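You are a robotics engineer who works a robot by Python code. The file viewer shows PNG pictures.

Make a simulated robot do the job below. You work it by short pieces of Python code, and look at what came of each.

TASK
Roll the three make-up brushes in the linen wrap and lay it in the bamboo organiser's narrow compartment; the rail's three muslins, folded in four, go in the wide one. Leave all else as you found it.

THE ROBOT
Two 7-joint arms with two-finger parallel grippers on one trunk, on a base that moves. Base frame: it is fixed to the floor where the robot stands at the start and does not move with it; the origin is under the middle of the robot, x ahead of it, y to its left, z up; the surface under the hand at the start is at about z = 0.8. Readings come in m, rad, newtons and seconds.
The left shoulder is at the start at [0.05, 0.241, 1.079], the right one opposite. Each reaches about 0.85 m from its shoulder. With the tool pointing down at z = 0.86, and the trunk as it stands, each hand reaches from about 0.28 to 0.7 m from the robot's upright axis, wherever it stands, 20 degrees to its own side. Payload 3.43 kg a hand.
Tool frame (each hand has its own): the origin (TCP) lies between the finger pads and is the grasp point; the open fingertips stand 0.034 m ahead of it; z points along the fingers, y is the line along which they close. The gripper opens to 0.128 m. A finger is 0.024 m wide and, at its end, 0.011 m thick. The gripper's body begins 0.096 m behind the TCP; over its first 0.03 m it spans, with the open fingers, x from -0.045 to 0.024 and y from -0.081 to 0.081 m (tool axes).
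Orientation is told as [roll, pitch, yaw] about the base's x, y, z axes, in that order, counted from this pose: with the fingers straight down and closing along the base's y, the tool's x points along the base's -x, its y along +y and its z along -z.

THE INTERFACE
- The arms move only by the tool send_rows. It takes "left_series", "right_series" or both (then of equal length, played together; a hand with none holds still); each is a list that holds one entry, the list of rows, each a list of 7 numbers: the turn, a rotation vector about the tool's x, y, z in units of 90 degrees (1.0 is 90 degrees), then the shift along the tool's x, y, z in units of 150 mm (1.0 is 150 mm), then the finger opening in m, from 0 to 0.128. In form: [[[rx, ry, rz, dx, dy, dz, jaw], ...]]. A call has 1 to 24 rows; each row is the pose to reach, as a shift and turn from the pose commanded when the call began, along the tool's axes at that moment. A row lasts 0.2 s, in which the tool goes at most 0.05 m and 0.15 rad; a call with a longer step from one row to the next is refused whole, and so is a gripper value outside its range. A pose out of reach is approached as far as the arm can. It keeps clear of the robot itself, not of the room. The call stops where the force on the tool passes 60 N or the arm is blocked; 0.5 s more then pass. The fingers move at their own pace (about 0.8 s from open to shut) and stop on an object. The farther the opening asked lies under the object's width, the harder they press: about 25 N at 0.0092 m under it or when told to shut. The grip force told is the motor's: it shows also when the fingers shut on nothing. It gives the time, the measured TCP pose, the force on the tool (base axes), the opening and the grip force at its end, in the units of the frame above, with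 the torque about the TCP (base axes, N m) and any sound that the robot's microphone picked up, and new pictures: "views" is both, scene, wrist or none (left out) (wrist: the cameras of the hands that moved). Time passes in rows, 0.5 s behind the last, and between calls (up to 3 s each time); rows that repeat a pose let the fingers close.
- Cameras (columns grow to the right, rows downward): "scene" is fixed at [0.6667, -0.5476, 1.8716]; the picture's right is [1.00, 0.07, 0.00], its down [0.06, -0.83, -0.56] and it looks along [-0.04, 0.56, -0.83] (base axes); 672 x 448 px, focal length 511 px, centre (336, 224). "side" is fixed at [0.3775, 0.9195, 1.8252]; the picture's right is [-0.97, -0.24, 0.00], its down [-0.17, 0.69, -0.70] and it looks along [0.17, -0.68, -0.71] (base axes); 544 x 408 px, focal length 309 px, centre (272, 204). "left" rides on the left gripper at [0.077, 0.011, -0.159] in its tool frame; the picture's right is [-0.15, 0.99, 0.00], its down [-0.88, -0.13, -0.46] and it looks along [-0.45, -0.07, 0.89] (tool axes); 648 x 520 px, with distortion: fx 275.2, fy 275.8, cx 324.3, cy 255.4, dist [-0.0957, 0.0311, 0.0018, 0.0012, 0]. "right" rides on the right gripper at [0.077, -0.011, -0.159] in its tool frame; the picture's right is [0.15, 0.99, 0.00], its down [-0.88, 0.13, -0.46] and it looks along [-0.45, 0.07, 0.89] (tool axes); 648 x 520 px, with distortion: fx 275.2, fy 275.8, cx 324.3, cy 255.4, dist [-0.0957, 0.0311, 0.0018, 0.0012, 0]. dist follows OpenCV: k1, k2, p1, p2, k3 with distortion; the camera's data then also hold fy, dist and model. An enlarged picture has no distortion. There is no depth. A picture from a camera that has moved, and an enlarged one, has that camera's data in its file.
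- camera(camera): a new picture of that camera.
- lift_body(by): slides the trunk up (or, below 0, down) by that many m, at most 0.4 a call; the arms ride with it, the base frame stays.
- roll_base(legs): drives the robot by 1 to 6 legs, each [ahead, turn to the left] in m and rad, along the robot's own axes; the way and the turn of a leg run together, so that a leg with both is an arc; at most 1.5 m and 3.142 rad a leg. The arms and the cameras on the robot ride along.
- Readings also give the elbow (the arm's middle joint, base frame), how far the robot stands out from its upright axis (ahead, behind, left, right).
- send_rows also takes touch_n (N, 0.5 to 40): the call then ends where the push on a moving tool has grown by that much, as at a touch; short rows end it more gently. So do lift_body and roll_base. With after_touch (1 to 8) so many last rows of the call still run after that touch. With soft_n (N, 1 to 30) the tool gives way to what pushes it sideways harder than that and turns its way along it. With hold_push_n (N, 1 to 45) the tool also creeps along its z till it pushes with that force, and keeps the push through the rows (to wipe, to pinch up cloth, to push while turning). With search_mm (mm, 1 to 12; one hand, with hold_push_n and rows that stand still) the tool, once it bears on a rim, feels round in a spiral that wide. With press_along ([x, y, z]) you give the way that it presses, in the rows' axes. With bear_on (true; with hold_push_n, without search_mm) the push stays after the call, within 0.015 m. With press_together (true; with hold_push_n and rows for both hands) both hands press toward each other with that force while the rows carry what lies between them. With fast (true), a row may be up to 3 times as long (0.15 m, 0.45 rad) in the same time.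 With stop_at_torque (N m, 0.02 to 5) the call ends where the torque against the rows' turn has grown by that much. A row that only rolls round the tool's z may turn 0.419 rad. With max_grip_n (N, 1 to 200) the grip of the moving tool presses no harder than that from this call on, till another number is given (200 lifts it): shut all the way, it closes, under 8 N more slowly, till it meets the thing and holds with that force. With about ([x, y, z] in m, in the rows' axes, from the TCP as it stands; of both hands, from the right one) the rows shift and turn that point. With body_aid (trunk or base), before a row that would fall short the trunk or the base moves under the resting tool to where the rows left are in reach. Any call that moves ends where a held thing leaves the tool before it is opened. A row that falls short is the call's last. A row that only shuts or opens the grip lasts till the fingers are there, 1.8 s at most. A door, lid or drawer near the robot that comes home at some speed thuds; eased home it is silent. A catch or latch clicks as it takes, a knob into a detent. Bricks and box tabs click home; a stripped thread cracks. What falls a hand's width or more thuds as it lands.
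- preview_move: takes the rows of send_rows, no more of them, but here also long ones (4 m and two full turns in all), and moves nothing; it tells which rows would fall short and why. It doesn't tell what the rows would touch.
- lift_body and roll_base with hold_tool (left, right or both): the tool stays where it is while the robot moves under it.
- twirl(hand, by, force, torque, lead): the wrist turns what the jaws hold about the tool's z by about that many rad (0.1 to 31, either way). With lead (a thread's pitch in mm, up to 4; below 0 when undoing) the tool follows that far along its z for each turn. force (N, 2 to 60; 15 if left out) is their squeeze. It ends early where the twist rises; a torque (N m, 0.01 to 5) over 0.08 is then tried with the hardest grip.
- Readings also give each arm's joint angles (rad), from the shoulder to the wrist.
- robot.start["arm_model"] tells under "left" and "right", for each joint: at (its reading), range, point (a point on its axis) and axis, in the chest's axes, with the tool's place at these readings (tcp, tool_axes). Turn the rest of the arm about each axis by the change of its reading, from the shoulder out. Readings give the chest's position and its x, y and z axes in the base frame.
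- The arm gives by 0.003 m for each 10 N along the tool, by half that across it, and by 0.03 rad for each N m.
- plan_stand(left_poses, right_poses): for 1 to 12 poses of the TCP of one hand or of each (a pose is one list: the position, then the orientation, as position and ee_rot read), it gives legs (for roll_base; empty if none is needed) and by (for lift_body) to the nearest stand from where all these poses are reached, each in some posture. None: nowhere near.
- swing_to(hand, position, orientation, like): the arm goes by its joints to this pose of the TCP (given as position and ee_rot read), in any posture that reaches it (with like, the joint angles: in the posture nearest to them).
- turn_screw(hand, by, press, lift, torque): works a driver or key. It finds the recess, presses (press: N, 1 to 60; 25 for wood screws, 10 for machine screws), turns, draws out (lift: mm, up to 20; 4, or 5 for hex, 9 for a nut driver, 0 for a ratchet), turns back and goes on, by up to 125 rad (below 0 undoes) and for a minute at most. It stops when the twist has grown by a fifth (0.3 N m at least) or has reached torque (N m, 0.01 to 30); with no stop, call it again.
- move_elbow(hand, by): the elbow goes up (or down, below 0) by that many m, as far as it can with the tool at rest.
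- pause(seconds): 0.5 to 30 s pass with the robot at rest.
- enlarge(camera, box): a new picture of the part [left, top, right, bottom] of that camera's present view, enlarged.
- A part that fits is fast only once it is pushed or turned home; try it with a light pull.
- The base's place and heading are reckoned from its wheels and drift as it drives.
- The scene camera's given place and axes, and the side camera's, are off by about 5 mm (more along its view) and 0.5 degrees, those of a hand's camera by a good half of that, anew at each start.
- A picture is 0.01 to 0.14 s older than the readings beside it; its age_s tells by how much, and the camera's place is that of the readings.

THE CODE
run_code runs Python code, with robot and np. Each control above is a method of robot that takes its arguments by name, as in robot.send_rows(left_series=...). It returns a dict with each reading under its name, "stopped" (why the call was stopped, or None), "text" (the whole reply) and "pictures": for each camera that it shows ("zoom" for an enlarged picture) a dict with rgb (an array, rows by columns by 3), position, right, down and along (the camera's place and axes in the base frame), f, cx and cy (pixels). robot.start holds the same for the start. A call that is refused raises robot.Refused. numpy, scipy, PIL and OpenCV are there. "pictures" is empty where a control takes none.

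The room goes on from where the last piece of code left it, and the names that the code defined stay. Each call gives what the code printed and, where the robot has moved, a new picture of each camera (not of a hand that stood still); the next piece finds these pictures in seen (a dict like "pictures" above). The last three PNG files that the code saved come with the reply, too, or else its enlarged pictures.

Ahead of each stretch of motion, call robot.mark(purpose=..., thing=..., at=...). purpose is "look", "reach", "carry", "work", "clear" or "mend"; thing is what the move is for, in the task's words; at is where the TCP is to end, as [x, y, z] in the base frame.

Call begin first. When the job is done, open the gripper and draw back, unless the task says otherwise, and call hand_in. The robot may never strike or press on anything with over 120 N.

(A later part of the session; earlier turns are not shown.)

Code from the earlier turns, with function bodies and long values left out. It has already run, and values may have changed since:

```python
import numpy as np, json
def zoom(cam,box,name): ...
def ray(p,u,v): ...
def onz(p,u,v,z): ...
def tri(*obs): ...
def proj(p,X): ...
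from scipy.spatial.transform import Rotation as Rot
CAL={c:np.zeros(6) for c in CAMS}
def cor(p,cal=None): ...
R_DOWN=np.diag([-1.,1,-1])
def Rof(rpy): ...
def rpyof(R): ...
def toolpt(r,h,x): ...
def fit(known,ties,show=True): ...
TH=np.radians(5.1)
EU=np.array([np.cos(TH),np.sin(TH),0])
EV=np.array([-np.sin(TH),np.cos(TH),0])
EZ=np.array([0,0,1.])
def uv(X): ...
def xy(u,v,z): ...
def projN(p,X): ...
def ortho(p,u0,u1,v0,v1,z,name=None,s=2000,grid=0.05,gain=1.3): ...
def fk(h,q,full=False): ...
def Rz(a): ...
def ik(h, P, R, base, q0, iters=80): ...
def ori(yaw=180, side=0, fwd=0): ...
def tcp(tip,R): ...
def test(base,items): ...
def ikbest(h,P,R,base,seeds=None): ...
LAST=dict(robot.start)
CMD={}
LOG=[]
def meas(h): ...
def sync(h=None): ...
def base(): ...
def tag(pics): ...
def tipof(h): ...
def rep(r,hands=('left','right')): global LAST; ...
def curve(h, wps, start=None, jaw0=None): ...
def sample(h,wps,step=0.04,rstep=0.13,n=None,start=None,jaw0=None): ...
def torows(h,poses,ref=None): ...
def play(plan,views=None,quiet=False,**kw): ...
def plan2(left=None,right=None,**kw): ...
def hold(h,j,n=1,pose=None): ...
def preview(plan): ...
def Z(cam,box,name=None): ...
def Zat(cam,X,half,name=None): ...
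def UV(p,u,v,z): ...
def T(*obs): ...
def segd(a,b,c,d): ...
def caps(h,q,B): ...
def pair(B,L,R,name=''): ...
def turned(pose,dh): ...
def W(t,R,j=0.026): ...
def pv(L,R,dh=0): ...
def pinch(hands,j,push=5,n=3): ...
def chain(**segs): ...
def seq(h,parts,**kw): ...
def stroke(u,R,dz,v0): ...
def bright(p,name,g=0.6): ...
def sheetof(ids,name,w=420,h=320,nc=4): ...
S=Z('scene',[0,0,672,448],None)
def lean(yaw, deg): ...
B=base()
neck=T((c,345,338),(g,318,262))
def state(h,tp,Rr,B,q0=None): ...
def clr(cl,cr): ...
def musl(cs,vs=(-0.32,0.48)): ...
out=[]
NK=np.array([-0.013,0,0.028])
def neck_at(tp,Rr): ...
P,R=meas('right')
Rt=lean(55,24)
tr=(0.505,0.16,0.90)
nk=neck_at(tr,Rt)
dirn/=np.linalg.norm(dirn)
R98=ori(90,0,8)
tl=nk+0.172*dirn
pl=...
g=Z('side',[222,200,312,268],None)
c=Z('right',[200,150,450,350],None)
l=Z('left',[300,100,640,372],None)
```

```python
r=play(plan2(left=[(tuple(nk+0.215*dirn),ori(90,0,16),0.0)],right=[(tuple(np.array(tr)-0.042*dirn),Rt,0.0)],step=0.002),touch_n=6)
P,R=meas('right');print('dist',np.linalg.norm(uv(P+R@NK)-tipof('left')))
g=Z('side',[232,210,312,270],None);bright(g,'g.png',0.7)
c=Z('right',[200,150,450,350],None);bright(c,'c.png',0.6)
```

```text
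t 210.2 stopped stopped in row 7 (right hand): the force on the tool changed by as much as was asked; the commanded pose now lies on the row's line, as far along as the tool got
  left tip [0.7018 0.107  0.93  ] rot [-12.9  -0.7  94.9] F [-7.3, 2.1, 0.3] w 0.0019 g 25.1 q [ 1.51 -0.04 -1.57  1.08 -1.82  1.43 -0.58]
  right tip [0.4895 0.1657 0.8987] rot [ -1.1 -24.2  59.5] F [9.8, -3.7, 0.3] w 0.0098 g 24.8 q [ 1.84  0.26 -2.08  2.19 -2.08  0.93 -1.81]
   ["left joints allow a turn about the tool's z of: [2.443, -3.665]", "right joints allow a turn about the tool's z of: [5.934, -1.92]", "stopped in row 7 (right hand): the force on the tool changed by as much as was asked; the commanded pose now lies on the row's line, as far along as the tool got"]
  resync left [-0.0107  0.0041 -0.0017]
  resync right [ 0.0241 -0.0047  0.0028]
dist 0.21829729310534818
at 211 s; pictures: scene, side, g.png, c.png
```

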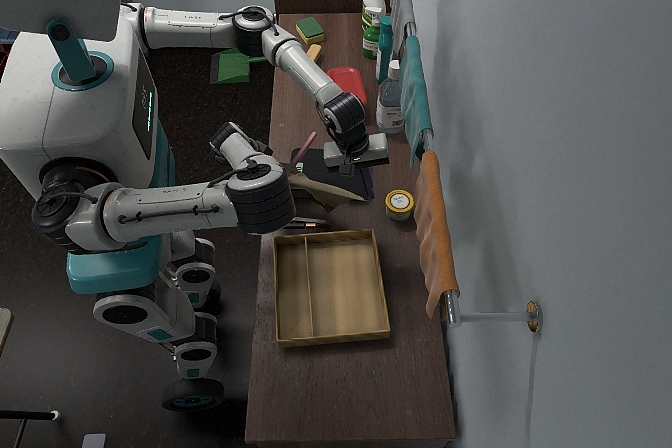

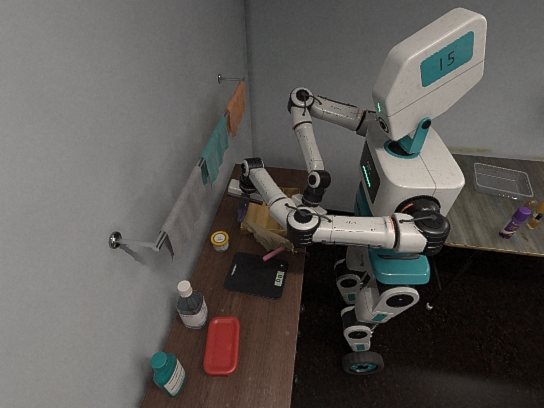

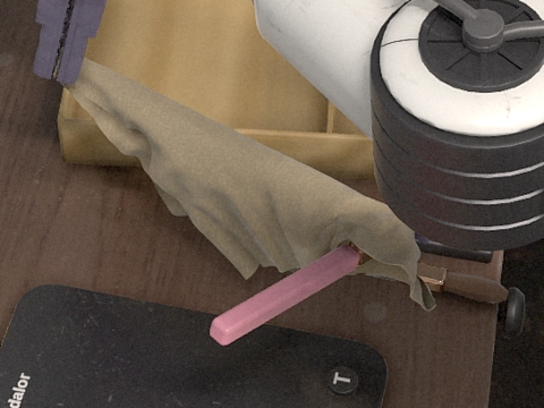

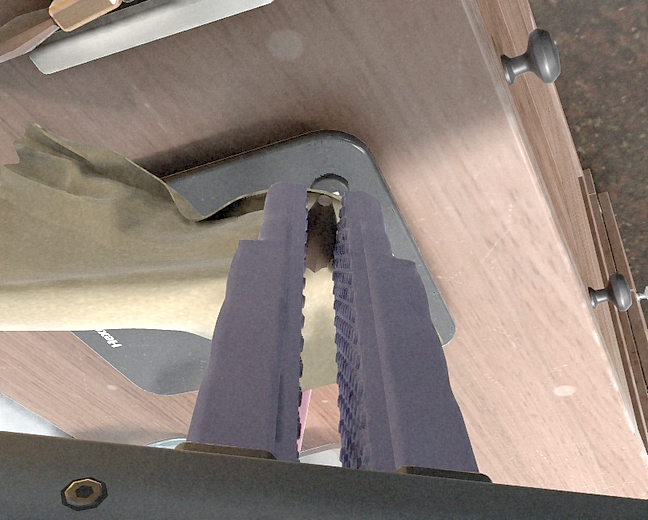

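```python
def BB(u,v,hd,z=1.22): p=xy(u,v,0);return (p[0],p[1],TH+np.radians(hd),z)
Q0={'left':[1.4,0.1,-1.58,1.3,-1.8,1.45,-0.5],'right':[1.5,0.3,-1.8,1.6,-1.9,1.45,0.5]}
def pr(B,L,R,name=''):
    ql,el_,ml,cl=state('left',*L,B,Q0['left']);qr,er,mr,cr=state('right',*R,B,Q0['right'])
    c_=clr(cl,cr)
    print(name,'L e%.3f m%.2f'%(el_,ml),ql.round(2)[[1,3,5,6]],'R e%.3f m%.2f'%(er,mr),qr.round(2)[[1,3,5,6]],'clr %.3f'%c_[0],c_[1:],'musl %.3f %.3f'%(musl(cl),musl(cr)))
for Bc in [(0.165,-0.07,-28),(0.165,-0.12,-22),(0.17,-0.02,-35)]:
    B=BB(*Bc);print(Bc)
    for u in (0.465,0.56,0.665):
        pr(B,((u,-0.24,0.803),ori(90,14,0)),((u,-0.378,0.803),ori(-90,-14,0)),'u%.3f'%u)
print(caps('left',np.array(LAST['left_joint angles']),base())[5])
```

```text
(0.165, -0.07, -28)
u0.465 L e0.000 m0.51 [0.4  2.01 1.22 0.62] R e0.000 m0.76 [ 0.73  1.74  1.24 -1.07] clr 0.028 (5, 5) musl 0.074 0.260
u0.560 L e0.000 m0.70 [0.51 1.81 1.16 0.28] R e0.000 m0.74 [ 0.45  1.31  1.26 -1.23] clr 0.028 (5, 5) musl 0.068 0.182
u0.665 L e0.000 m0.88 [ 0.52  1.48  1.13 -0.1 ] R e0.000 m0.36 [-0.04  0.41  1.35 -1.65] clr 0.028 (5, 5) musl 0.064 0.119
(0.165, -0.12, -22)
u0.465 L e0.000 m0.43 [0.45 2.08 1.24 0.53] R e0.000 m0.61 [ 0.79  1.91  1.22 -0.85] clr 0.028 (5, 5) musl 0.096 0.260
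u0.560 L e0.000 m0.66 [0.54 1.86 1.17 0.19] R e0.000 m0.78 [ 0.55  1.51  1.23 -1.02] clr 0.028 (5, 5) musl 0.091 0.182
u0.665 L e0.000 m0.87 [ 0.52  1.51  1.13 -0.18] R e0.000 m0.60 [ 0.19  0.86  1.29 -1.33] clr 0.028 (5, 5) musl 0.066 0.119
(0.17, -0.02, -35)
u0.465 L e0.000 m0.57 [0.38 1.94 1.21 0.71] R e0.000 m0.73 [ 0.62  1.54  1.27 -1.29] clr 0.028 (5, 5) musl 0.053 0.260
u0.560 L e0.000 m0.74 [0.51 1.78 1.16 0.38] R e0.000 m0.70 [ 0.3   1.05  1.31 -1.47] clr 0.028 (5, 5) musl 0.043 0.182
u0.665 L e0.000 m0.89 [ 0.55  1.48  1.12 -0.  ] R e0.030 m0.29 [-0.11  0.35  1.37 -1.76] clr 0.024 (5, 5) musl 0.039 0.126
(array([0.6516, 0.0782, 1.1277]), array([0.6464, 0.1127, 1.1379]), 0.022)
at 211 s; pictures: none, as the robot has not moved
```

```python
print({k:np.round(v,4) for k,v in CAL.items()})
print([j['range'] for j in robot.start['arm_model']['left']['joints']] if 'joints' in robot.start['arm_model']['left'] else robot.start['arm_model']['left'])
B2=BB(0.165,-0.12,-22)
for sl,fl in [(45,25),(55,35),(35,55),(60,10)]:
    for z in (1.18,1.24):
        pr(B2,((0.57,-0.29,z),ori(90,sl,fl)),((0.57,-0.29,0.875),ori(-90,-55,10)),str((sl,fl,z)))
```

```text
{'scene': array([-0.0046, -0.004 ,  0.0004,  0.0008, -0.0032,  0.0008]), 'side': array([-0.0025, -0.0028,  0.0032,  0.0019, -0.    , -0.0024]), 'right': array([ 0.0044,  0.0083,  0.0052, -0.0004, -0.0024, -0.001 ]), 'left': array([ 0.0004,  0.0009, -0.0002,  0.0012, -0.    ,  0.0046])}
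{'at': [1.97554, 0.00087, 1.38474, 1.79455, 1.13551, 1.64934, 1.29224], 'range': [[-1.15192, 2.96706], [-0.40143, 2.56563], [-2.56563, 2.56563], [0.03491, 2.51327], [-2.86234, 2.86234], [-2.00713, 2.00713], [-3.00197, 3.00197]], 'point': [[0.05, 0.1768, 0.0], [0.05, 0.2412, 0.0], [0.1355, 0.2412, 0.0366], [0.3335, 0.2611, 0.1255], [0.3246, 0.3574, 0.1414], [0.2683, 0.5529, 0.1573], [0.2684, 0.5529, 0.1023]], 'axis': [[0.0, -1.0, 0.0], [-0.3938, 0.0, 0.9192], [-0.9192, -0.0009, -0.3938], [-0.3868, -0.185, 0.9034], [0.2758, -0.958, -0.0781], [-0.961, -0.2765, -0.0014], [-0.0015, 0.0, 1.0]], 'slides': [False, False, False, False, False, False, False], 'tcp': [0.2687, 0.5529, -0.0787], 'tool_axes': [[-1.0, -0.0016, -0.0015], [-0.0016, 1.0, 0.0], [0.0015, 0.0, -1.0]]}
(45, 25, 1.18) L e0.000 m0.22 [0.64 2.3  1.24 0.81] R e0.000 m0.99 [ 0.69  1.52  0.98 -1.43] clr 0.138 (4, 5) musl 0.098 0.218
(45, 25, 1.24) L e0.000 m0.34 [0.63 2.18 1.28 0.7 ] R e0.000 m0.99 [ 0.69  1.52  0.98 -1.43] clr 0.184 (4, 5) musl 0.118 0.218
(55, 35, 1.18) L e0.000 m0.05 [0.59 2.46 1.34 1.21] R e0.000 m0.99 [ 0.69  1.52  0.98 -1.43] clr 0.137 (4, 5) musl 0.099 0.218
(55, 35, 1.24) L e0.000 m0.15 [0.6  2.36 1.32 1.08] R e0.000 m0.99 [ 0.69  1.52  0.98 -1.43] clr 0.184 (4, 5) musl 0.122 0.218
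(35, 55, 1.18) L e0.000 m0.28 [0.1  2.24 1.55 1.3 ] R e0.000 m0.99 [ 0.69  1.52  0.98 -1.43] clr 0.136 (4, 5) musl 0.154 0.218
(35, 55, 1.24) L e0.000 m0.36 [0.18 2.15 1.57 1.12] R e0.000 m0.99 [ 0.69  1.52  0.98 -1.43] clr 0.183 (4, 5) musl 0.154 0.218
(60, 10, 1.18) L e0.000 m0.19 [0.89 2.32 0.94 0.47] R e0.000 m0.99 [ 0.69  1.52  0.98 -1.43] clr 0.138 (4, 5) musl 0.098 0.218
(60, 10, 1.24) L e0.000 m0.29 [0.86 2.23 1.   0.44] R e0.000 m0.99 [ 0.69  1.52  0.98 -1.43] clr 0.184 (4, 5) musl 0.097 0.218
at 211 s; pictures: none, as the robot has not moved
```

```python
def check(pl,B=None,every=2):
    B=B or base();q={h:np.array(LAST[h+'_joint angles']) for h in ('left','right')};N=max(len(p) for p in pl.values());rows=[]
    for i in list(range(0,N,every))+[N-1]:
        cs={};es={};ms={}
        for h in q:
            P,R=pl[h][min(i,len(pl[h])-1)][:2] if h in pl else CMD[h]
            q[h],es[h],ms[h],_=ik(h,P,R,B,q[h],40);cs[h]=caps(h,q[h],B)
        rows.append((clr(cs['left'],cs['right'])[0],musl(cs['left'],MV),musl(cs['right'],MV),es['left'],es['right'],ms['left'],ms['right']))
    a=np.array(rows);print('N',N,'clr %.3f musl %.3f %.3f err %.3f %.3f margin %.2f %.2f'%(*a[:,:3].min(0),*a[:,3:5].max(0),*a[:,5:].min(0)),{h:q[h].round(2).tolist() for h in q})
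MV=(-0.32,0.48)
RH=ori(90,35,20);RH0=Rz(np.radians(29.7))@RH
pl=plan2(left=[((0.675,0.113,0.975),ori(92,3,18),0.0),((0.645,0.125,1.08),Rz(np.radians(12))@ori(90,18,22),0.0),((0.578,0.142,1.175),RH0,0.0)],
         right=[((0.510,0.158,0.905),Rt,0.0),((0.54,0.145,0.935),Rt,0.0),((0.565,0.128,0.972),Rt,0.0)],step=0.03)
print([round(float(np.linalg.norm(uv(a_[0]+a_[1]@NK)-uv(b_[0]+b_[1][:,2]*0.034))),3) for a_,b_ in zip(pl['right'],pl['left'])])
check(pl);preview(pl)
```

```text
[0.203, 0.183, 0.172, 0.168, 0.168, 0.17, 0.172, 0.176, 0.181, 0.189, 0.192]
N 11 clr 0.007 musl 0.028 0.129 err 0.000 0.000 margin 0.42 0.34 {'left': [2.04, 0.58, -1.47, 2.09, -1.62, 1.27, 0.55], 'right': [1.71, 0.57, -1.72, 2.08, -1.79, 1.13, -2.39]}
every row is in reach
at 211 s; pictures: scene, side
```

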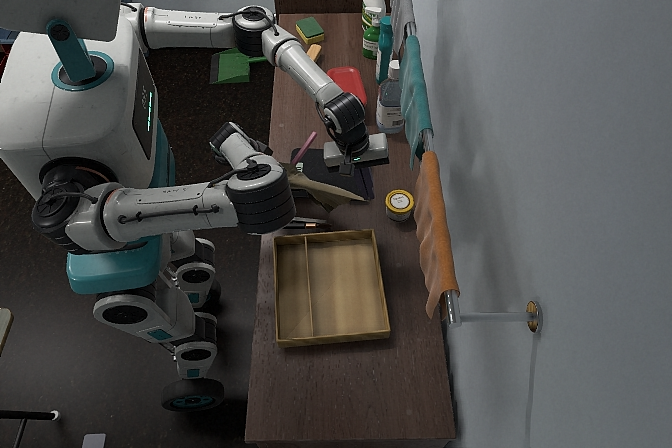

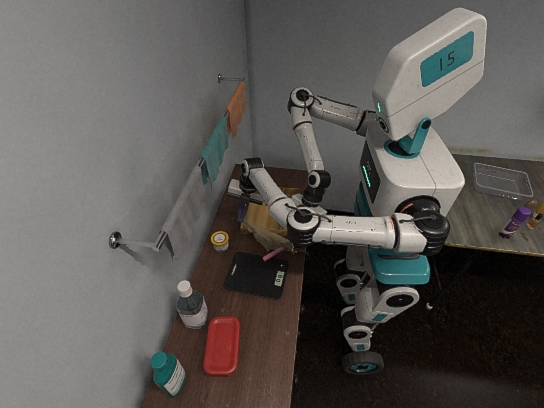

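```python
Rt2=lean(55,35)
pl=plan2(left=[((0.675,0.115,0.975),ori(92,3,18),0.0),((0.648,0.135,1.08),Rz(np.radians(12))@ori(90,20,22),0.0),((0.582,0.152,1.175),RH0,0.0)],
         right=[((0.510,0.156,0.905),lean(55,27),0.0),((0.538,0.138,0.935),lean(55,32),0.0),((0.562,0.118,0.972),Rt2,0.0)],step=0.03)
print([round(float(np.linalg.norm(uv(a_[0]+a_[1]@NK)-uv(b_[0]+b_[1][:,2]*0.034))),3) for a_,b_ in zip(pl['right'],pl['left'])])
check(pl)
robot.mark(purpose='mend',thing='carry the linen wrap to the free end of the counter',at=list(map(float,pl['left'][-1][0])))
r=play(pl)
print(r['text'].split('stands out')[1][:40])
g=Z('side',[215,150,335,270],None);bright(g,'g.png',0.7)
```

```text
[0.203, 0.183, 0.171, 0.167, 0.168, 0.17, 0.173, 0.177, 0.182, 0.19, 0.193]
N 11 clr 0.029 musl 0.028 0.151 err 0.000 0.000 margin 0.42 0.25 {'left': [2.03, 0.61, -1.47, 2.09, -1.62, 1.27, 0.52], 'right': [1.63, 0.74, -1.73, 2.26, -2.07, 1.01, -2.29]}
t 213.8 stopped None
  left tip [0.5785 0.152  1.1718] rot [-21.1  35.9 124.6] F [2.8, 0.9, -2.3] w 0.0019 g 25.2 q [ 1.72  0.55 -1.15  2.13 -1.79  1.52  0.52]
  right tip [0.5597 0.1203 0.9702] rot [  1.2 -34.7  60.6] F [1.4, -1.8, -1.0] w 0.0098 g 24.9 q [ 2.    0.64 -2.13  2.25 -2.02  0.7  -2.14]
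   ["left joints allow a turn about the tool's z of: [3.491, -2.618]", "right joints allow a turn about the tool's z of: [6.109, -1.396]"]
: [0.46, 0.28, 0.45, 0.48]
chest positio
at 214 s; pictures: scene, right, left, side, g.png
```

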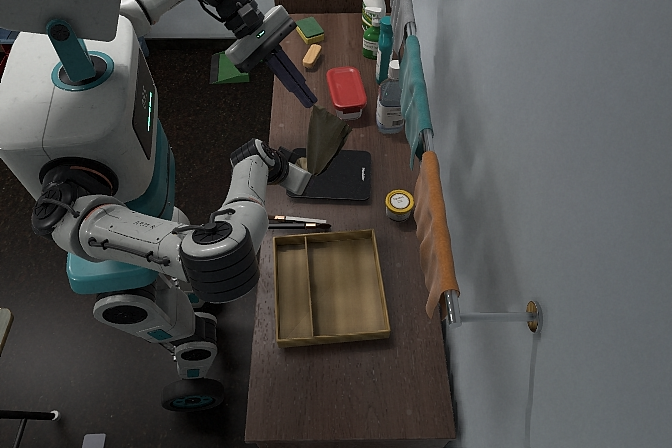

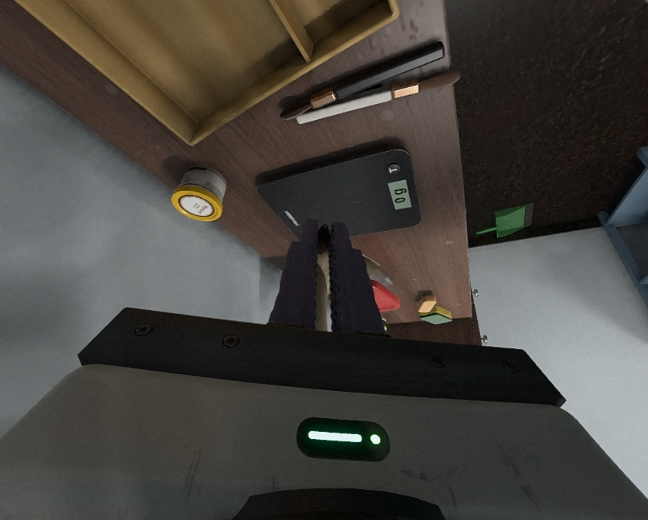

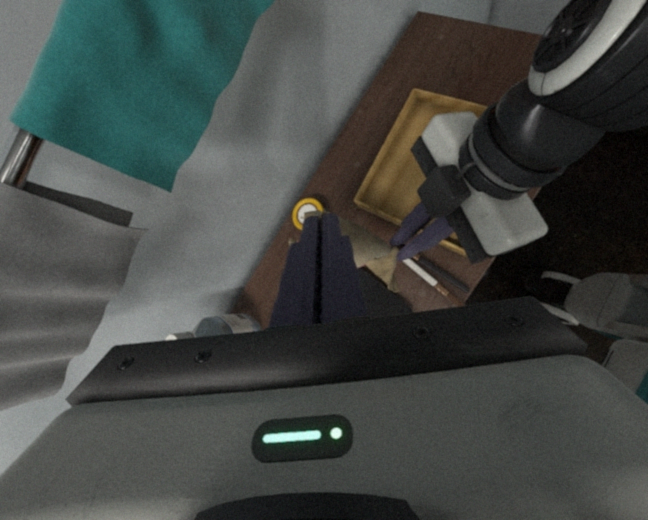

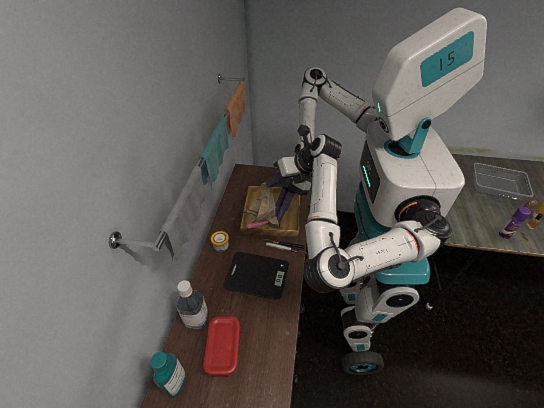

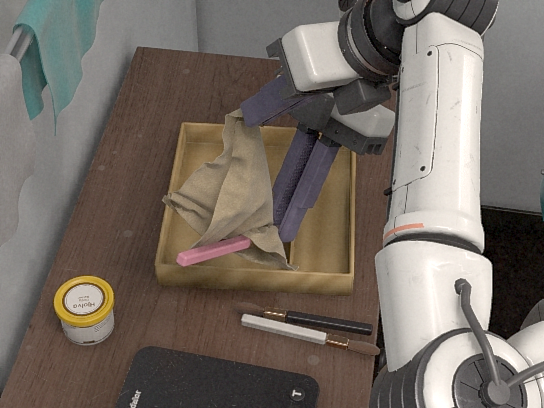

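```python
def drive(legs,**kw):
    r=robot.roll_base(legs=[[float(a),float(np.radians(b))] for a,b in legs],**kw);LOG.append(r);rep(r,['left','right']);sync()
    b=base();print('base',uv([b[0],b[1],0])[:2].round(3),'heading',round(np.degrees(b[2]-TH),1),r['text'].split('stands out')[1][:28]);return r
robot.mark(purpose='mend',thing='carry the linen wrap to the free end of the counter',at=list(map(float,tcp(xy(0.58,-0.285,1.172),RH))))
r=drive([(0,-88),(0.209,0),(0,58)])
g=Z('side',[215,110,335,230],None);bright(g,'g.png',0.7)
```

```text
t 223.6 stopped None
  left tip [ 0.5857 -0.2885  1.1719] rot [-21.3  36.   94. ] F [0.7, 0.7, 0.8] w 0.0019 g 25.3 q [ 1.72  0.55 -1.15  2.13 -1.79  1.52  0.52]
  right tip [ 0.553  -0.3058  0.9697] rot [  1.3 -34.9  30.3] F [1.0, -3.0, -0.5] w 0.0097 g 24.5 q [ 2.    0.64 -2.13  2.26 -2.03  0.7  -2.14]
base [ 0.166 -0.119] heading -22.5 : [0.47, 0.28, 0.45, 0.48]
c
at 224 s; pictures: scene, right, left, side, g.png
```

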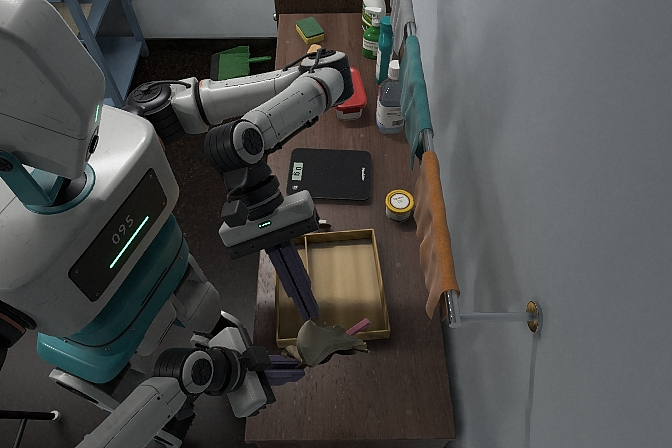

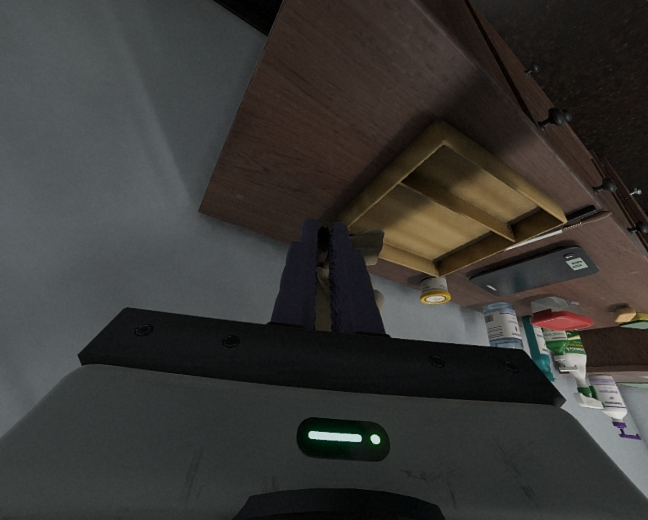

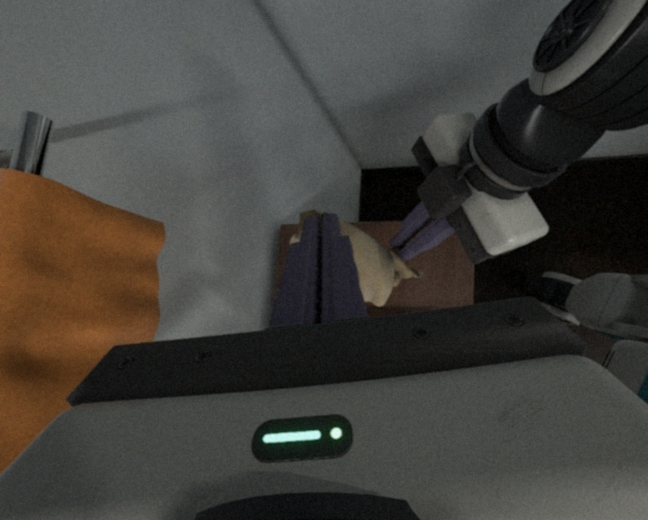

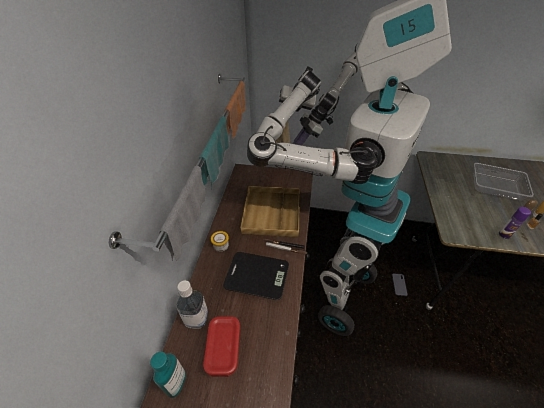

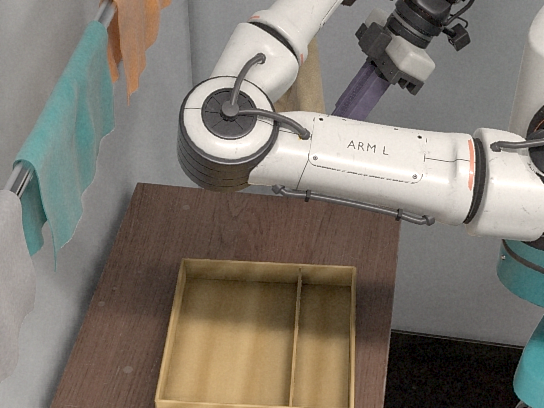

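```python
G2=Z('side',[0,0,544,408],None)
print('phone now',UV(G2,400,285,0.005).round(3),[UV(G2,*p,0.005).round(3) for p in [(393,275),(404,275),(408,295),(396,295)]],'before',[UV(S,*p,0.005).round(3) for p in [(84,434),(106,434)]])
c=Z('right',[320,100,600,324],None);bright(c,'c.png',0.7)
a=Z('scene',[255,215,415,355],None);bright(a,'a.png',0.7)
g=Z('side',[225,160,325,250],None);bright(g,'g.png',0.7)
```

```text
phone now [-0.209 -0.28   0.005] [array([-0.173, -0.35 ,  0.005]), array([-0.246, -0.361,  0.005]), array([-0.25 , -0.214,  0.005]), array([-0.174, -0.202,  0.005])] before [array([-0.254, -0.207,  0.005]), array([-0.178, -0.208,  0.005])]
at 225 s; pictures: c.png, a.png, g.png
```

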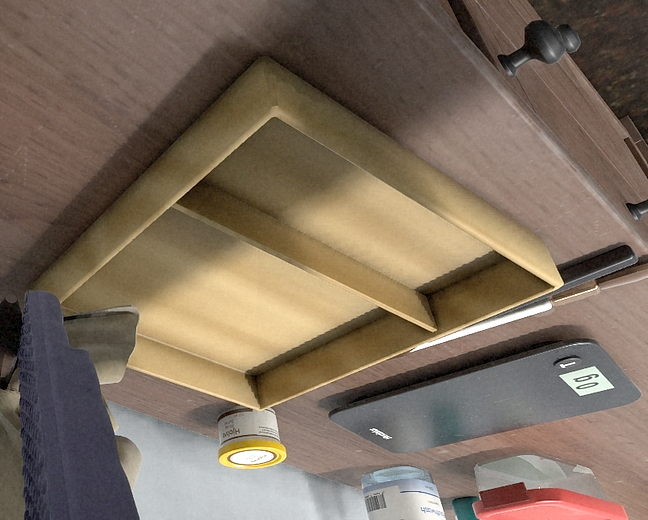

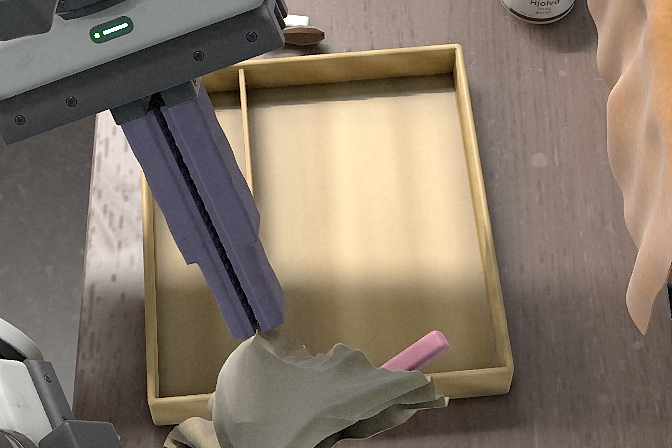

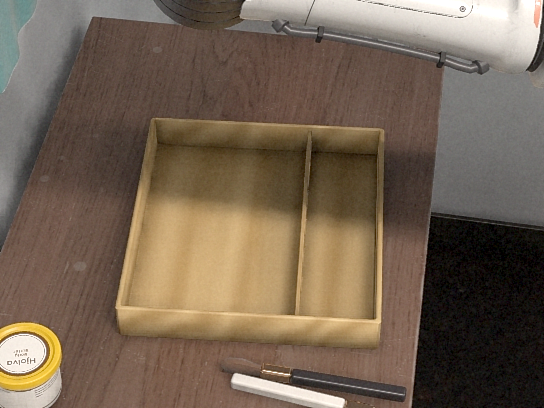

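```python
ORGN={'FL':T((a,460,44),(g,116,307)),'FR':T((a,514,368),(g,152,118)),'NR':T((a,149,400),(g,384,129))}
print(ORGN, 'NL',UV(g,380,321,0.8395).round(4))
for k,p in [('NR',(274,109)),('NL',(563,286)),('FL',(261,410))]: print(k,UV(c,*p,0.8395).round(4))
print('NR bottom',UV(c,264,57,0.80).round(4),'tare',UV(c,567,363,0.819).round(4),'black end',UV(c,632,251,0.812).round(4),UV(g,405,391,0.812).round(4))
print('left tip seen',[proj(cor(a),xy(*tipof('left')))])
cc=Z('right',[150,170,250,250],'c.png')
```

```text
{'FL': (array([0.7158, 0.0756, 0.8387]), [0.0004, 0.0004]), 'FR': (array([ 0.7363, -0.1839,  0.839 ]), [0.0001, 0.0001]), 'NR': (array([ 0.4936, -0.2019,  0.8394]), [0.0002, 0.0002])} NL [0.474  0.057  0.8395]
NR [ 0.4986 -0.2016  0.8395]
NL [0.4755 0.0579 0.8395]
FL [0.7138 0.0779 0.8395]
NR bottom [ 0.4984 -0.2001  0.8   ] tare [0.5213 0.2246 0.819 ] black end [0.4441 0.0977 0.812 ] [0.445  0.1118 0.812 ]
left tip seen [array([267.1032, 311.1133])]
at 225 s; pictures: c.png
```

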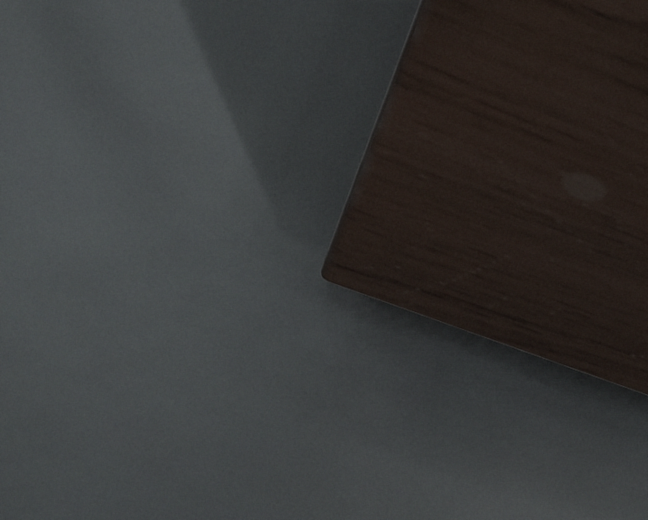

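```python
TH0=TH;EU0,EV0=EU.copy(),EV.copy();ORG=np.zeros(3);DTH=0.0
_cor0=cor
def uv(X): X=np.array(X)-ORG;return np.array([X@EU,X@EV,X[2]])
def uvd(X): return np.array([X@EU,X@EV,X[2]])
def xy(u,v,z): return ORG+u*EU+v*EV+z*EZ
def cor(p,cal=None):
    q=_cor0(p,cal)
    if p['cam'] in ('scene','side'):
        M=Rz(TH-TH0);q['position']=ORG+M@q['position']
        for k in ('right','down','along'): q[k]=M@q[k]
    return q
def register(true,seen_):
    # true: counter coords from fixed cameras; seen_: the same points as the hands measure them (present frame)
    global ORG,TH,EU,EV
    A=np.array(true)[:,:2];Bq=np.array([xy(p[0],p[1],0)[:2] for p in seen_]);a0,b0=A.mean(0),Bq.mean(0)
    H=(A-a0).T@(Bq-b0);th=np.arctan2(H[0,1]-H[1,0],H[0,0]+H[1,1]);M=Rz(th)[:2,:2]
    TH=th;EU=Rz(th)[:,0];EV=Rz(th)[:,1];ORG=np.r_[b0-M@a0,0]
    print('TH',np.degrees(TH).round(2),'ORG',ORG.round(4),'res',(Bq-(A@M.T+ORG[:2])).round(4).tolist())
CR=UV(g,92,17,0.80);print(CR,UV(cc,321,278,0.80))
ORGC={'FL':(0.7158,0.0756),'FR':(0.7363,-0.1839),'NR':(0.4936,-0.2019),'NL':(0.474,0.057)}
register([ORGC['NR'],ORGC['NL'],ORGC['FL'],CR[:2]],[UV(c,274,109,0.8395),UV(c,563,286,0.8395),UV(c,261,410,0.8395),UV(cc,321,278,0.80)])
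print(tipof('left'),tipof('right'))
def ori(yaw=180,side=0,fwd=0):
    return Rot.from_rotvec(-EU*np.radians(side)).as_matrix()@Rot.from_rotvec(-EV*np.radians(fwd)).as_matrix()@Rz(TH+np.radians(yaw))@R_DOWN
a=Z('scene',[260,290,400,400],None);bright(a,'a.png',0.7)
```

```text
[ 0.8538 -0.3903  0.8   ] [ 0.8555 -0.389   0.8   ]
TH 5.41 ORG [ 0.0011 -0.0021  0.    ] res [[0.003, 0.0001], [0.0009, 0.0006], [-0.0026, 0.0004], [-0.0012, -0.0011]]
[ 0.5832 -0.2894  1.1719] [ 0.5504 -0.3065  0.9697]
at 225 s; pictures: a.png
```

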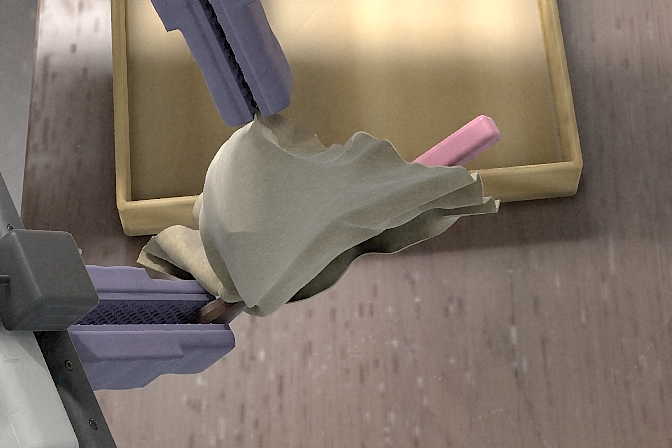

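```python
def RCUR(h): return CMD[h][1]
def TIP(h): return uv(CMD[h][0]+0.034*CMD[h][1][:,2])
RHl=RCUR('left');Rr0=RCUR('right');t0=TIP('right');tl0=TIP('left')
RS=ori(-90,-55,10)
robot.mark(purpose='mend',thing='pink make-up brush',at=list(map(float,tcp(xy(0.575,-0.375,0.92),RS))))
pl={'left':seq('left',[([(tuple(tl0+[-0.005,-0.003,0.018]),RHl,0.0)],3)]),
    'right':hold('right',0.0,2)+hold('right',0.03,2)}
pl['right']+=sample('right',[(tuple(t0-0.035*uvd(Rr0[:,2])),Rr0,0.04),((0.515,-0.365,0.975),ori(-25,-30,28),0.04),((0.555,-0.385,0.94),ori(-70,-48,15),0.04),((0.575,-0.375,0.92),RS,0.04)],jaw0=0.03,rstep=0.145)
check(pl);preview(pl)
r=play(pl)
a=Z('scene',[260,290,400,420],None);bright(a,'a.png',0.7)
c=Z('right',[170,20,480,268],None);bright(c,'c.png',0.7)
```

```text
N 23 clr 0.068 musl 0.096 0.215 err 0.000 0.000 margin 0.39 0.20 {'left': [2.06, 0.59, -1.45, 2.1, -1.61, 1.28, 0.55], 'right': [1.04, 0.77, -1.21, 1.39, -0.97, 1.21, -1.54]}
every row is in reach
t 229.9 stopped None
  left tip [ 0.578  -0.2925  1.19  ] rot [-21.3  36.   94. ] F [1.9, -0.2, 0.2] w 0.0018 g 25.2 q [ 1.76  0.52 -1.13  2.1  -1.76  1.55  0.52]
  right tip [ 0.5746 -0.3749  0.9201] rot [  9.8  55.  -84.9] F [-1.7, -2.4, -0.4] w 0.0395 g 0.3 q [ 1.49  0.76 -1.93  1.39 -0.44  0.98 -1.83]
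   ["left joints allow a turn about the tool's z of: [3.491, -2.618]", "right joints allow a turn about the tool's z of: [5.236, -1.396]"]
at 231 s; pictures: scene, right, left, side, a.png, c.png
```

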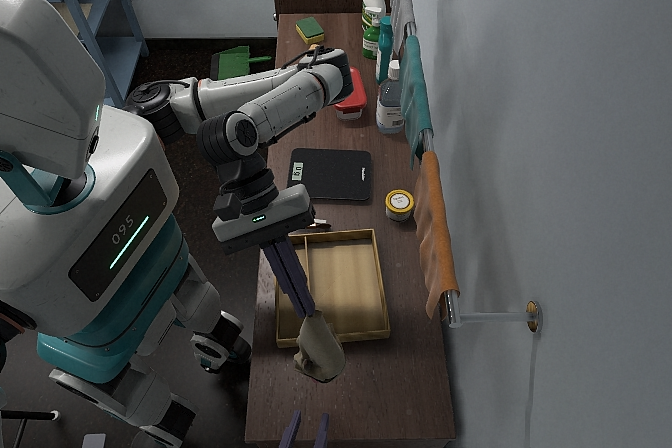

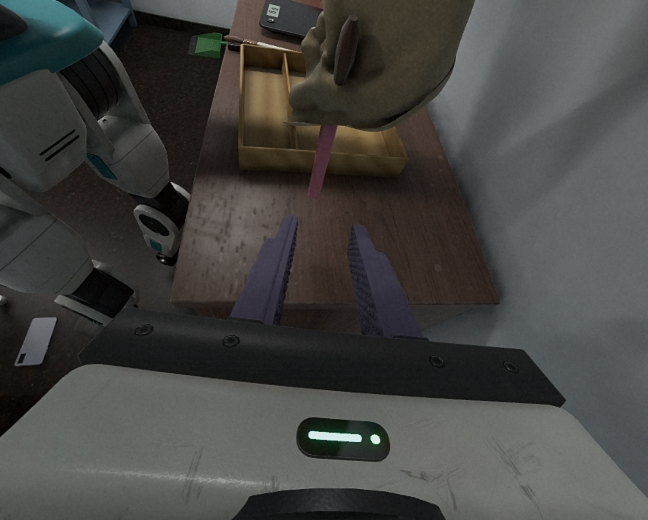

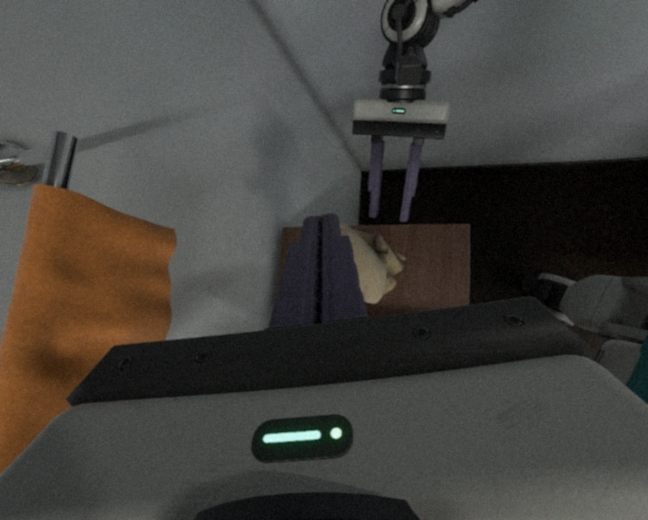

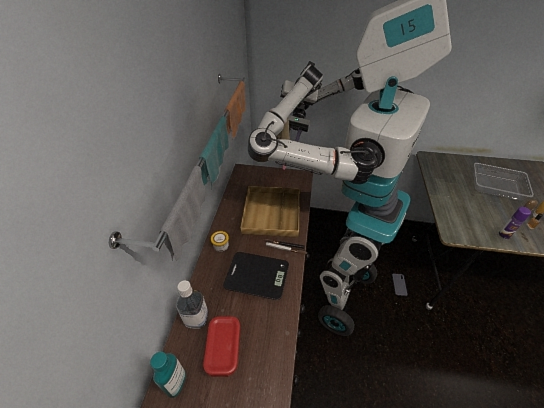

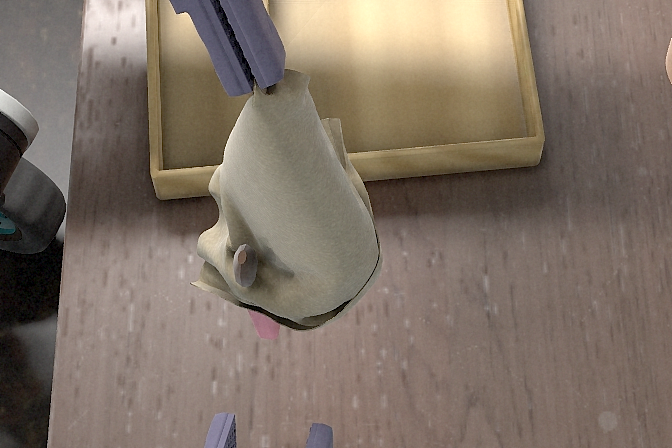

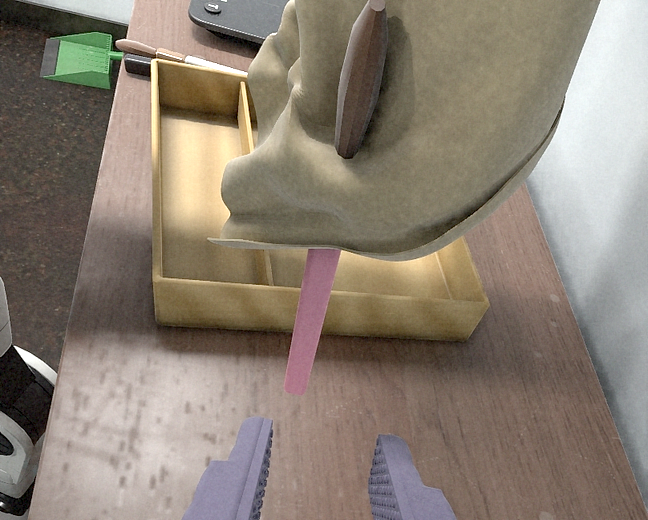

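```python
Ht,e1=T((c,379,5),(a,243,255));He,e2=T((c,294,391),(a,267,331));print(Ht,e1,He,e2,np.linalg.norm(Ht-He))
ax=(Ht-He)/np.linalg.norm(Ht-He);print('axis',ax,'neck',Ht-0.038*ax,proj(cor(c),xy(*(Ht-0.038*ax))))
for s_ in (0.03,0.05,0.07,0.09): print(s_,(He+s_*ax).round(4),proj(cor(c),xy(*(He+s_*ax))).round(0))
print('low edge',T((c,209,240),(a,191,284)),T((c,420,256),(a,320,327)))
g=Z('side',[255,105,335,185],None);bright(g,'g.png',0.7)
c2=Z('right',[290,90,370,210],None);bright(c2,'c.png',0.7)
```

```text
[ 0.5648 -0.3223  1.0398] [0.0016, 0.0016] [ 0.5709 -0.3148  0.8844] [0.0037, 0.0037] 0.15569945407739882
axis [-0.0394 -0.0479  0.9981] neck [ 0.5663 -0.3204  1.0019] [338.6921 156.662 ]
0.03 [ 0.5698 -0.3162  0.9143] [297. 347.]
0.05 [ 0.569  -0.3172  0.9343] [304. 316.]
0.07 [ 0.5682 -0.3181  0.9543] [312. 279.]
0.09 [ 0.5674 -0.3191  0.9742] [322. 234.]
low edge (array([ 0.5303, -0.3088,  0.9569]), [0.0008, 0.0008]) (array([ 0.5976, -0.3401,  0.9864]), [0.0019, 0.0019])
at 236 s; pictures: g.png, c.png
```

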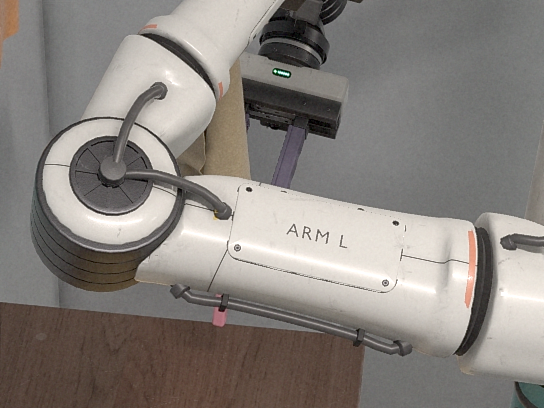

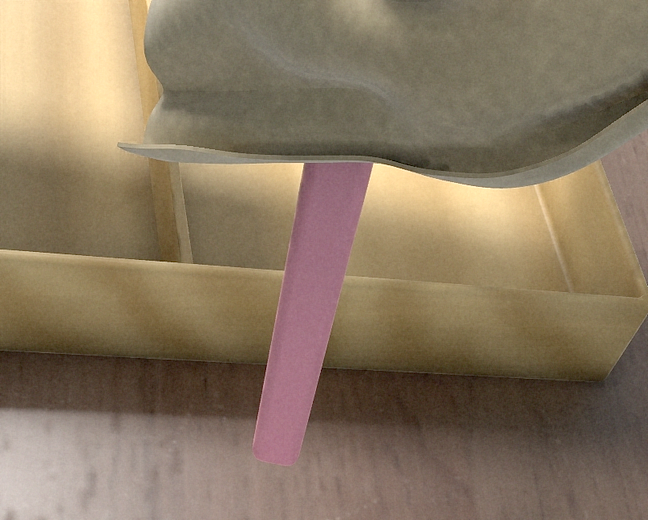

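```python
def pinkend(p):
    x=p['rgb'].astype(float);m=(x[...,0]>1.45*x[...,1])&(x[...,2]>1.08*x[...,1])&(x[...,0]>60)
    import cv2
    n,lab,st,ce=cv2.connectedComponentsWithStats(m.astype(np.uint8));k=1+np.argmax(st[1:,4]);ys,xs=np.nonzero(lab==k);lo=ys>ys.max()-8
    return p,xs[lo].mean(),ys[lo].mean()
for i in range(3):
    c=Z('right',[280,110,360,220],None);g=Z('side',[265,155,300,180],None);a=Z('scene',[300,360,335,395],None)
    o=[pinkend(p) for p in (c,g,a)];print([(round(x),round(y)) for _,x,y in o],T(*o))
bright(c,'c.png');bright(g,'g.png');bright(a,'a.png')
```

```text
[(312, 420), (300, 226), (309, 295)] (array([ 0.5809, -0.3012,  0.8699]), [0.0051, 0.0021, 0.0039])
[(307, 421), (294, 227), (305, 294)] (array([ 0.581 , -0.301 ,  0.8696]), [0.0041, 0.0016, 0.0046])
[(307, 421), (294, 227), (307, 295)] (array([ 0.5811, -0.3011,  0.8695]), [0.004, 0.0016, 0.0044])
at 240 s; pictures: c.png, g.png, a.png
```

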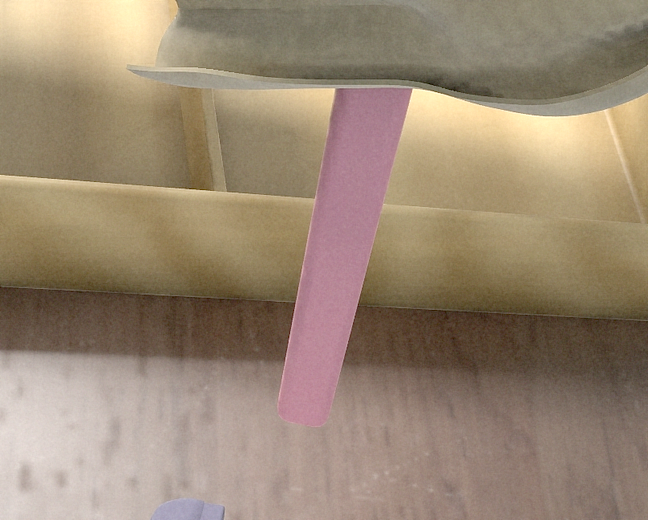

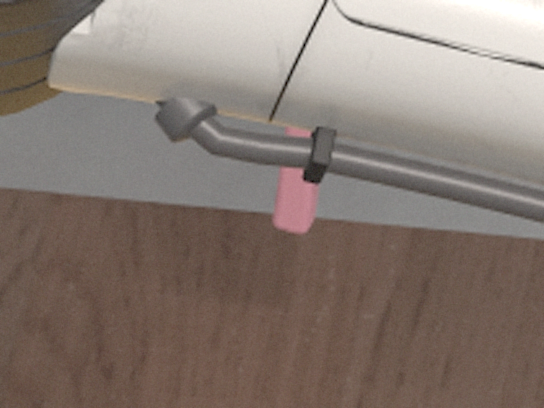

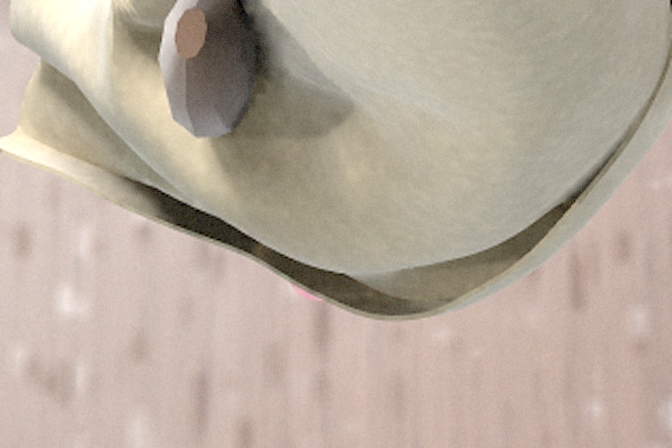

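```python
He,e2=T((c,304,418),(g,294,226));c3=Z('right',[300,0,400,110],None);bright(c3,'c.png')
He=He;print(He,e2)
# axis from the handle's upper visible point, taken in the plane through the hanging line
up=[UV(c,372,92,z) for z in (0.93,0.94,0.95,0.96)];print(np.round(up,3),UV(g,298,130,0.91))
ax=np.array([-0.10,-0.10,1.0]);ax/=np.linalg.norm(ax)
gp=He+0.04*ax;RS2=ori(-90,-60,10);tg=gp+0.011*uvd(RS2[:,2]);print(gp,proj(cor(c),xy(*gp)))
robot.mark(purpose='mend',thing='pink make-up brush',at=list(map(float,tcp(xy(*tg),RS2))))
pl=plan2(right=[(tuple(tg-0.035*uvd(RS2[:,2])),RS2,0.04),(tuple(tg),RS2,0.04)],step=0.02)
pl['right']+=hold('right',0.0,2,pl['right'][-1][:2])
r=play(pl)
c=Z('right',[200,0,460,290],None);bright(c,'c.png',0.7)
```

```text
[ 0.5827 -0.2988  0.8699] [0.0014, 0.0014]
[[ 0.588 -0.263  0.93 ]
 [ 0.584 -0.277  0.94 ]
 [ 0.581 -0.29   0.95 ]
 [ 0.577 -0.304  0.96 ]] [ 0.5806 -0.2956  0.91  ]
[ 0.5787 -0.3028  0.9095] [317.454  306.7357]
t 242.8 stopped None
  right tip [ 0.5805 -0.2932  0.904 ] rot [ 10.   59.8 -84.6] F [-2.2, -2.4, 0.7] w 0.011 g 25.1 q [ 1.4   0.66 -1.9   1.45 -0.4   0.83 -1.83]
   ['left_mean force: [1.72, -0.08, 0.23]', 'right_mean force: [-2.24, -2.39, 0.71]', "right joints allow a turn about the tool's z of: [5.411, -1.396]"]
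at 243 s; pictures: scene, right, side, c.png
```

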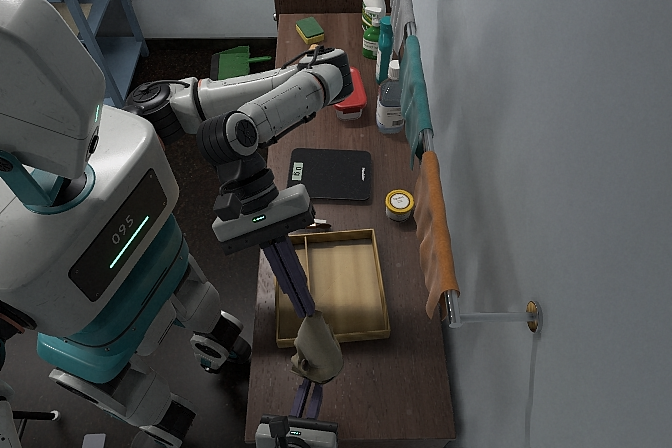

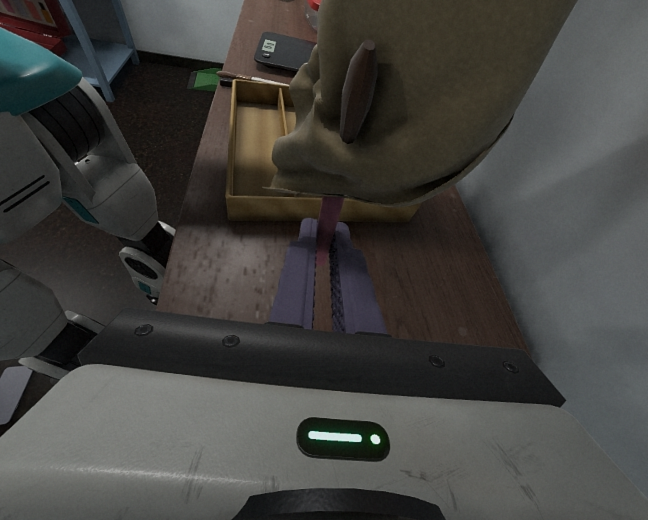

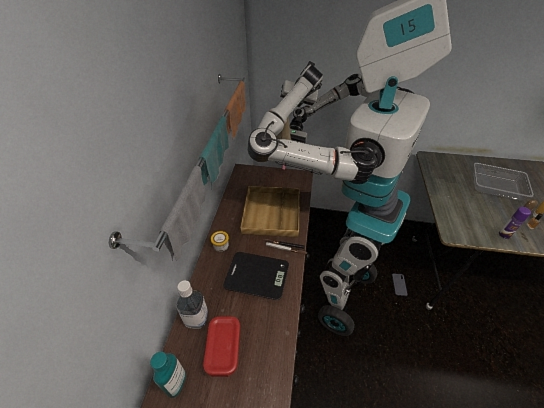

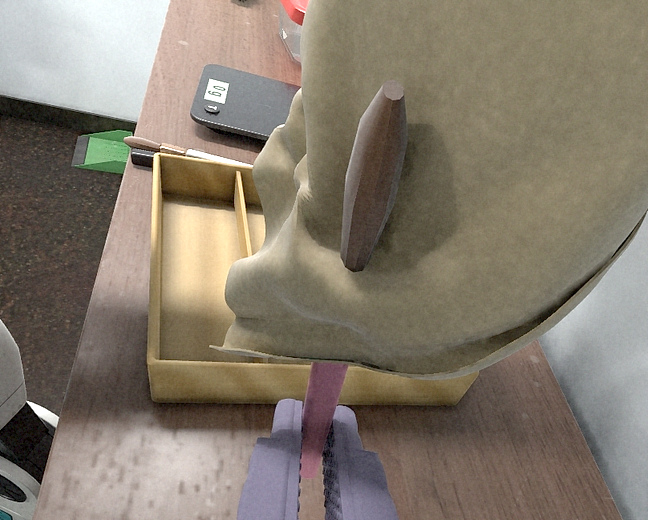

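```python
tl=TIP('left');tr=TIP('right')
pl=plan2(left=[(tuple(tl+[-0.004,-0.008,0.06]),RCUR('left'),0.0)],right=[(tuple(tr+[0.0,0.0,-0.022]),RCUR('right'),0.0)],step=0.0035)
print(len(pl['left']))
r=play(pl,touch_n=14)
c=Z('right',[200,0,460,290],None);bright(c,'c.png',0.7)
```

```text
19
t 247.5 stopped None
  left tip [ 0.5741 -0.3005  1.2498] rot [-21.3  36.   94. ] F [1.7, -1.0, 0.9] w 0.0018 g 25.0 q [ 1.87  0.45 -1.07  1.96 -1.66  1.62  0.47]
  right tip [ 0.5807 -0.2936  0.8819] rot [ 10.   59.8 -84.6] F [-2.2, -2.8, 0.2] w 0.0109 g 25.3 q [ 1.35  0.63 -1.91  1.4  -0.38  0.83 -1.88]
   ["left joints allow a turn about the tool's z of: [3.491, -2.618]", "right joints allow a turn about the tool's z of: [5.411, -1.396]"]
at 248 s; pictures: scene, right, left, side, c.png
```

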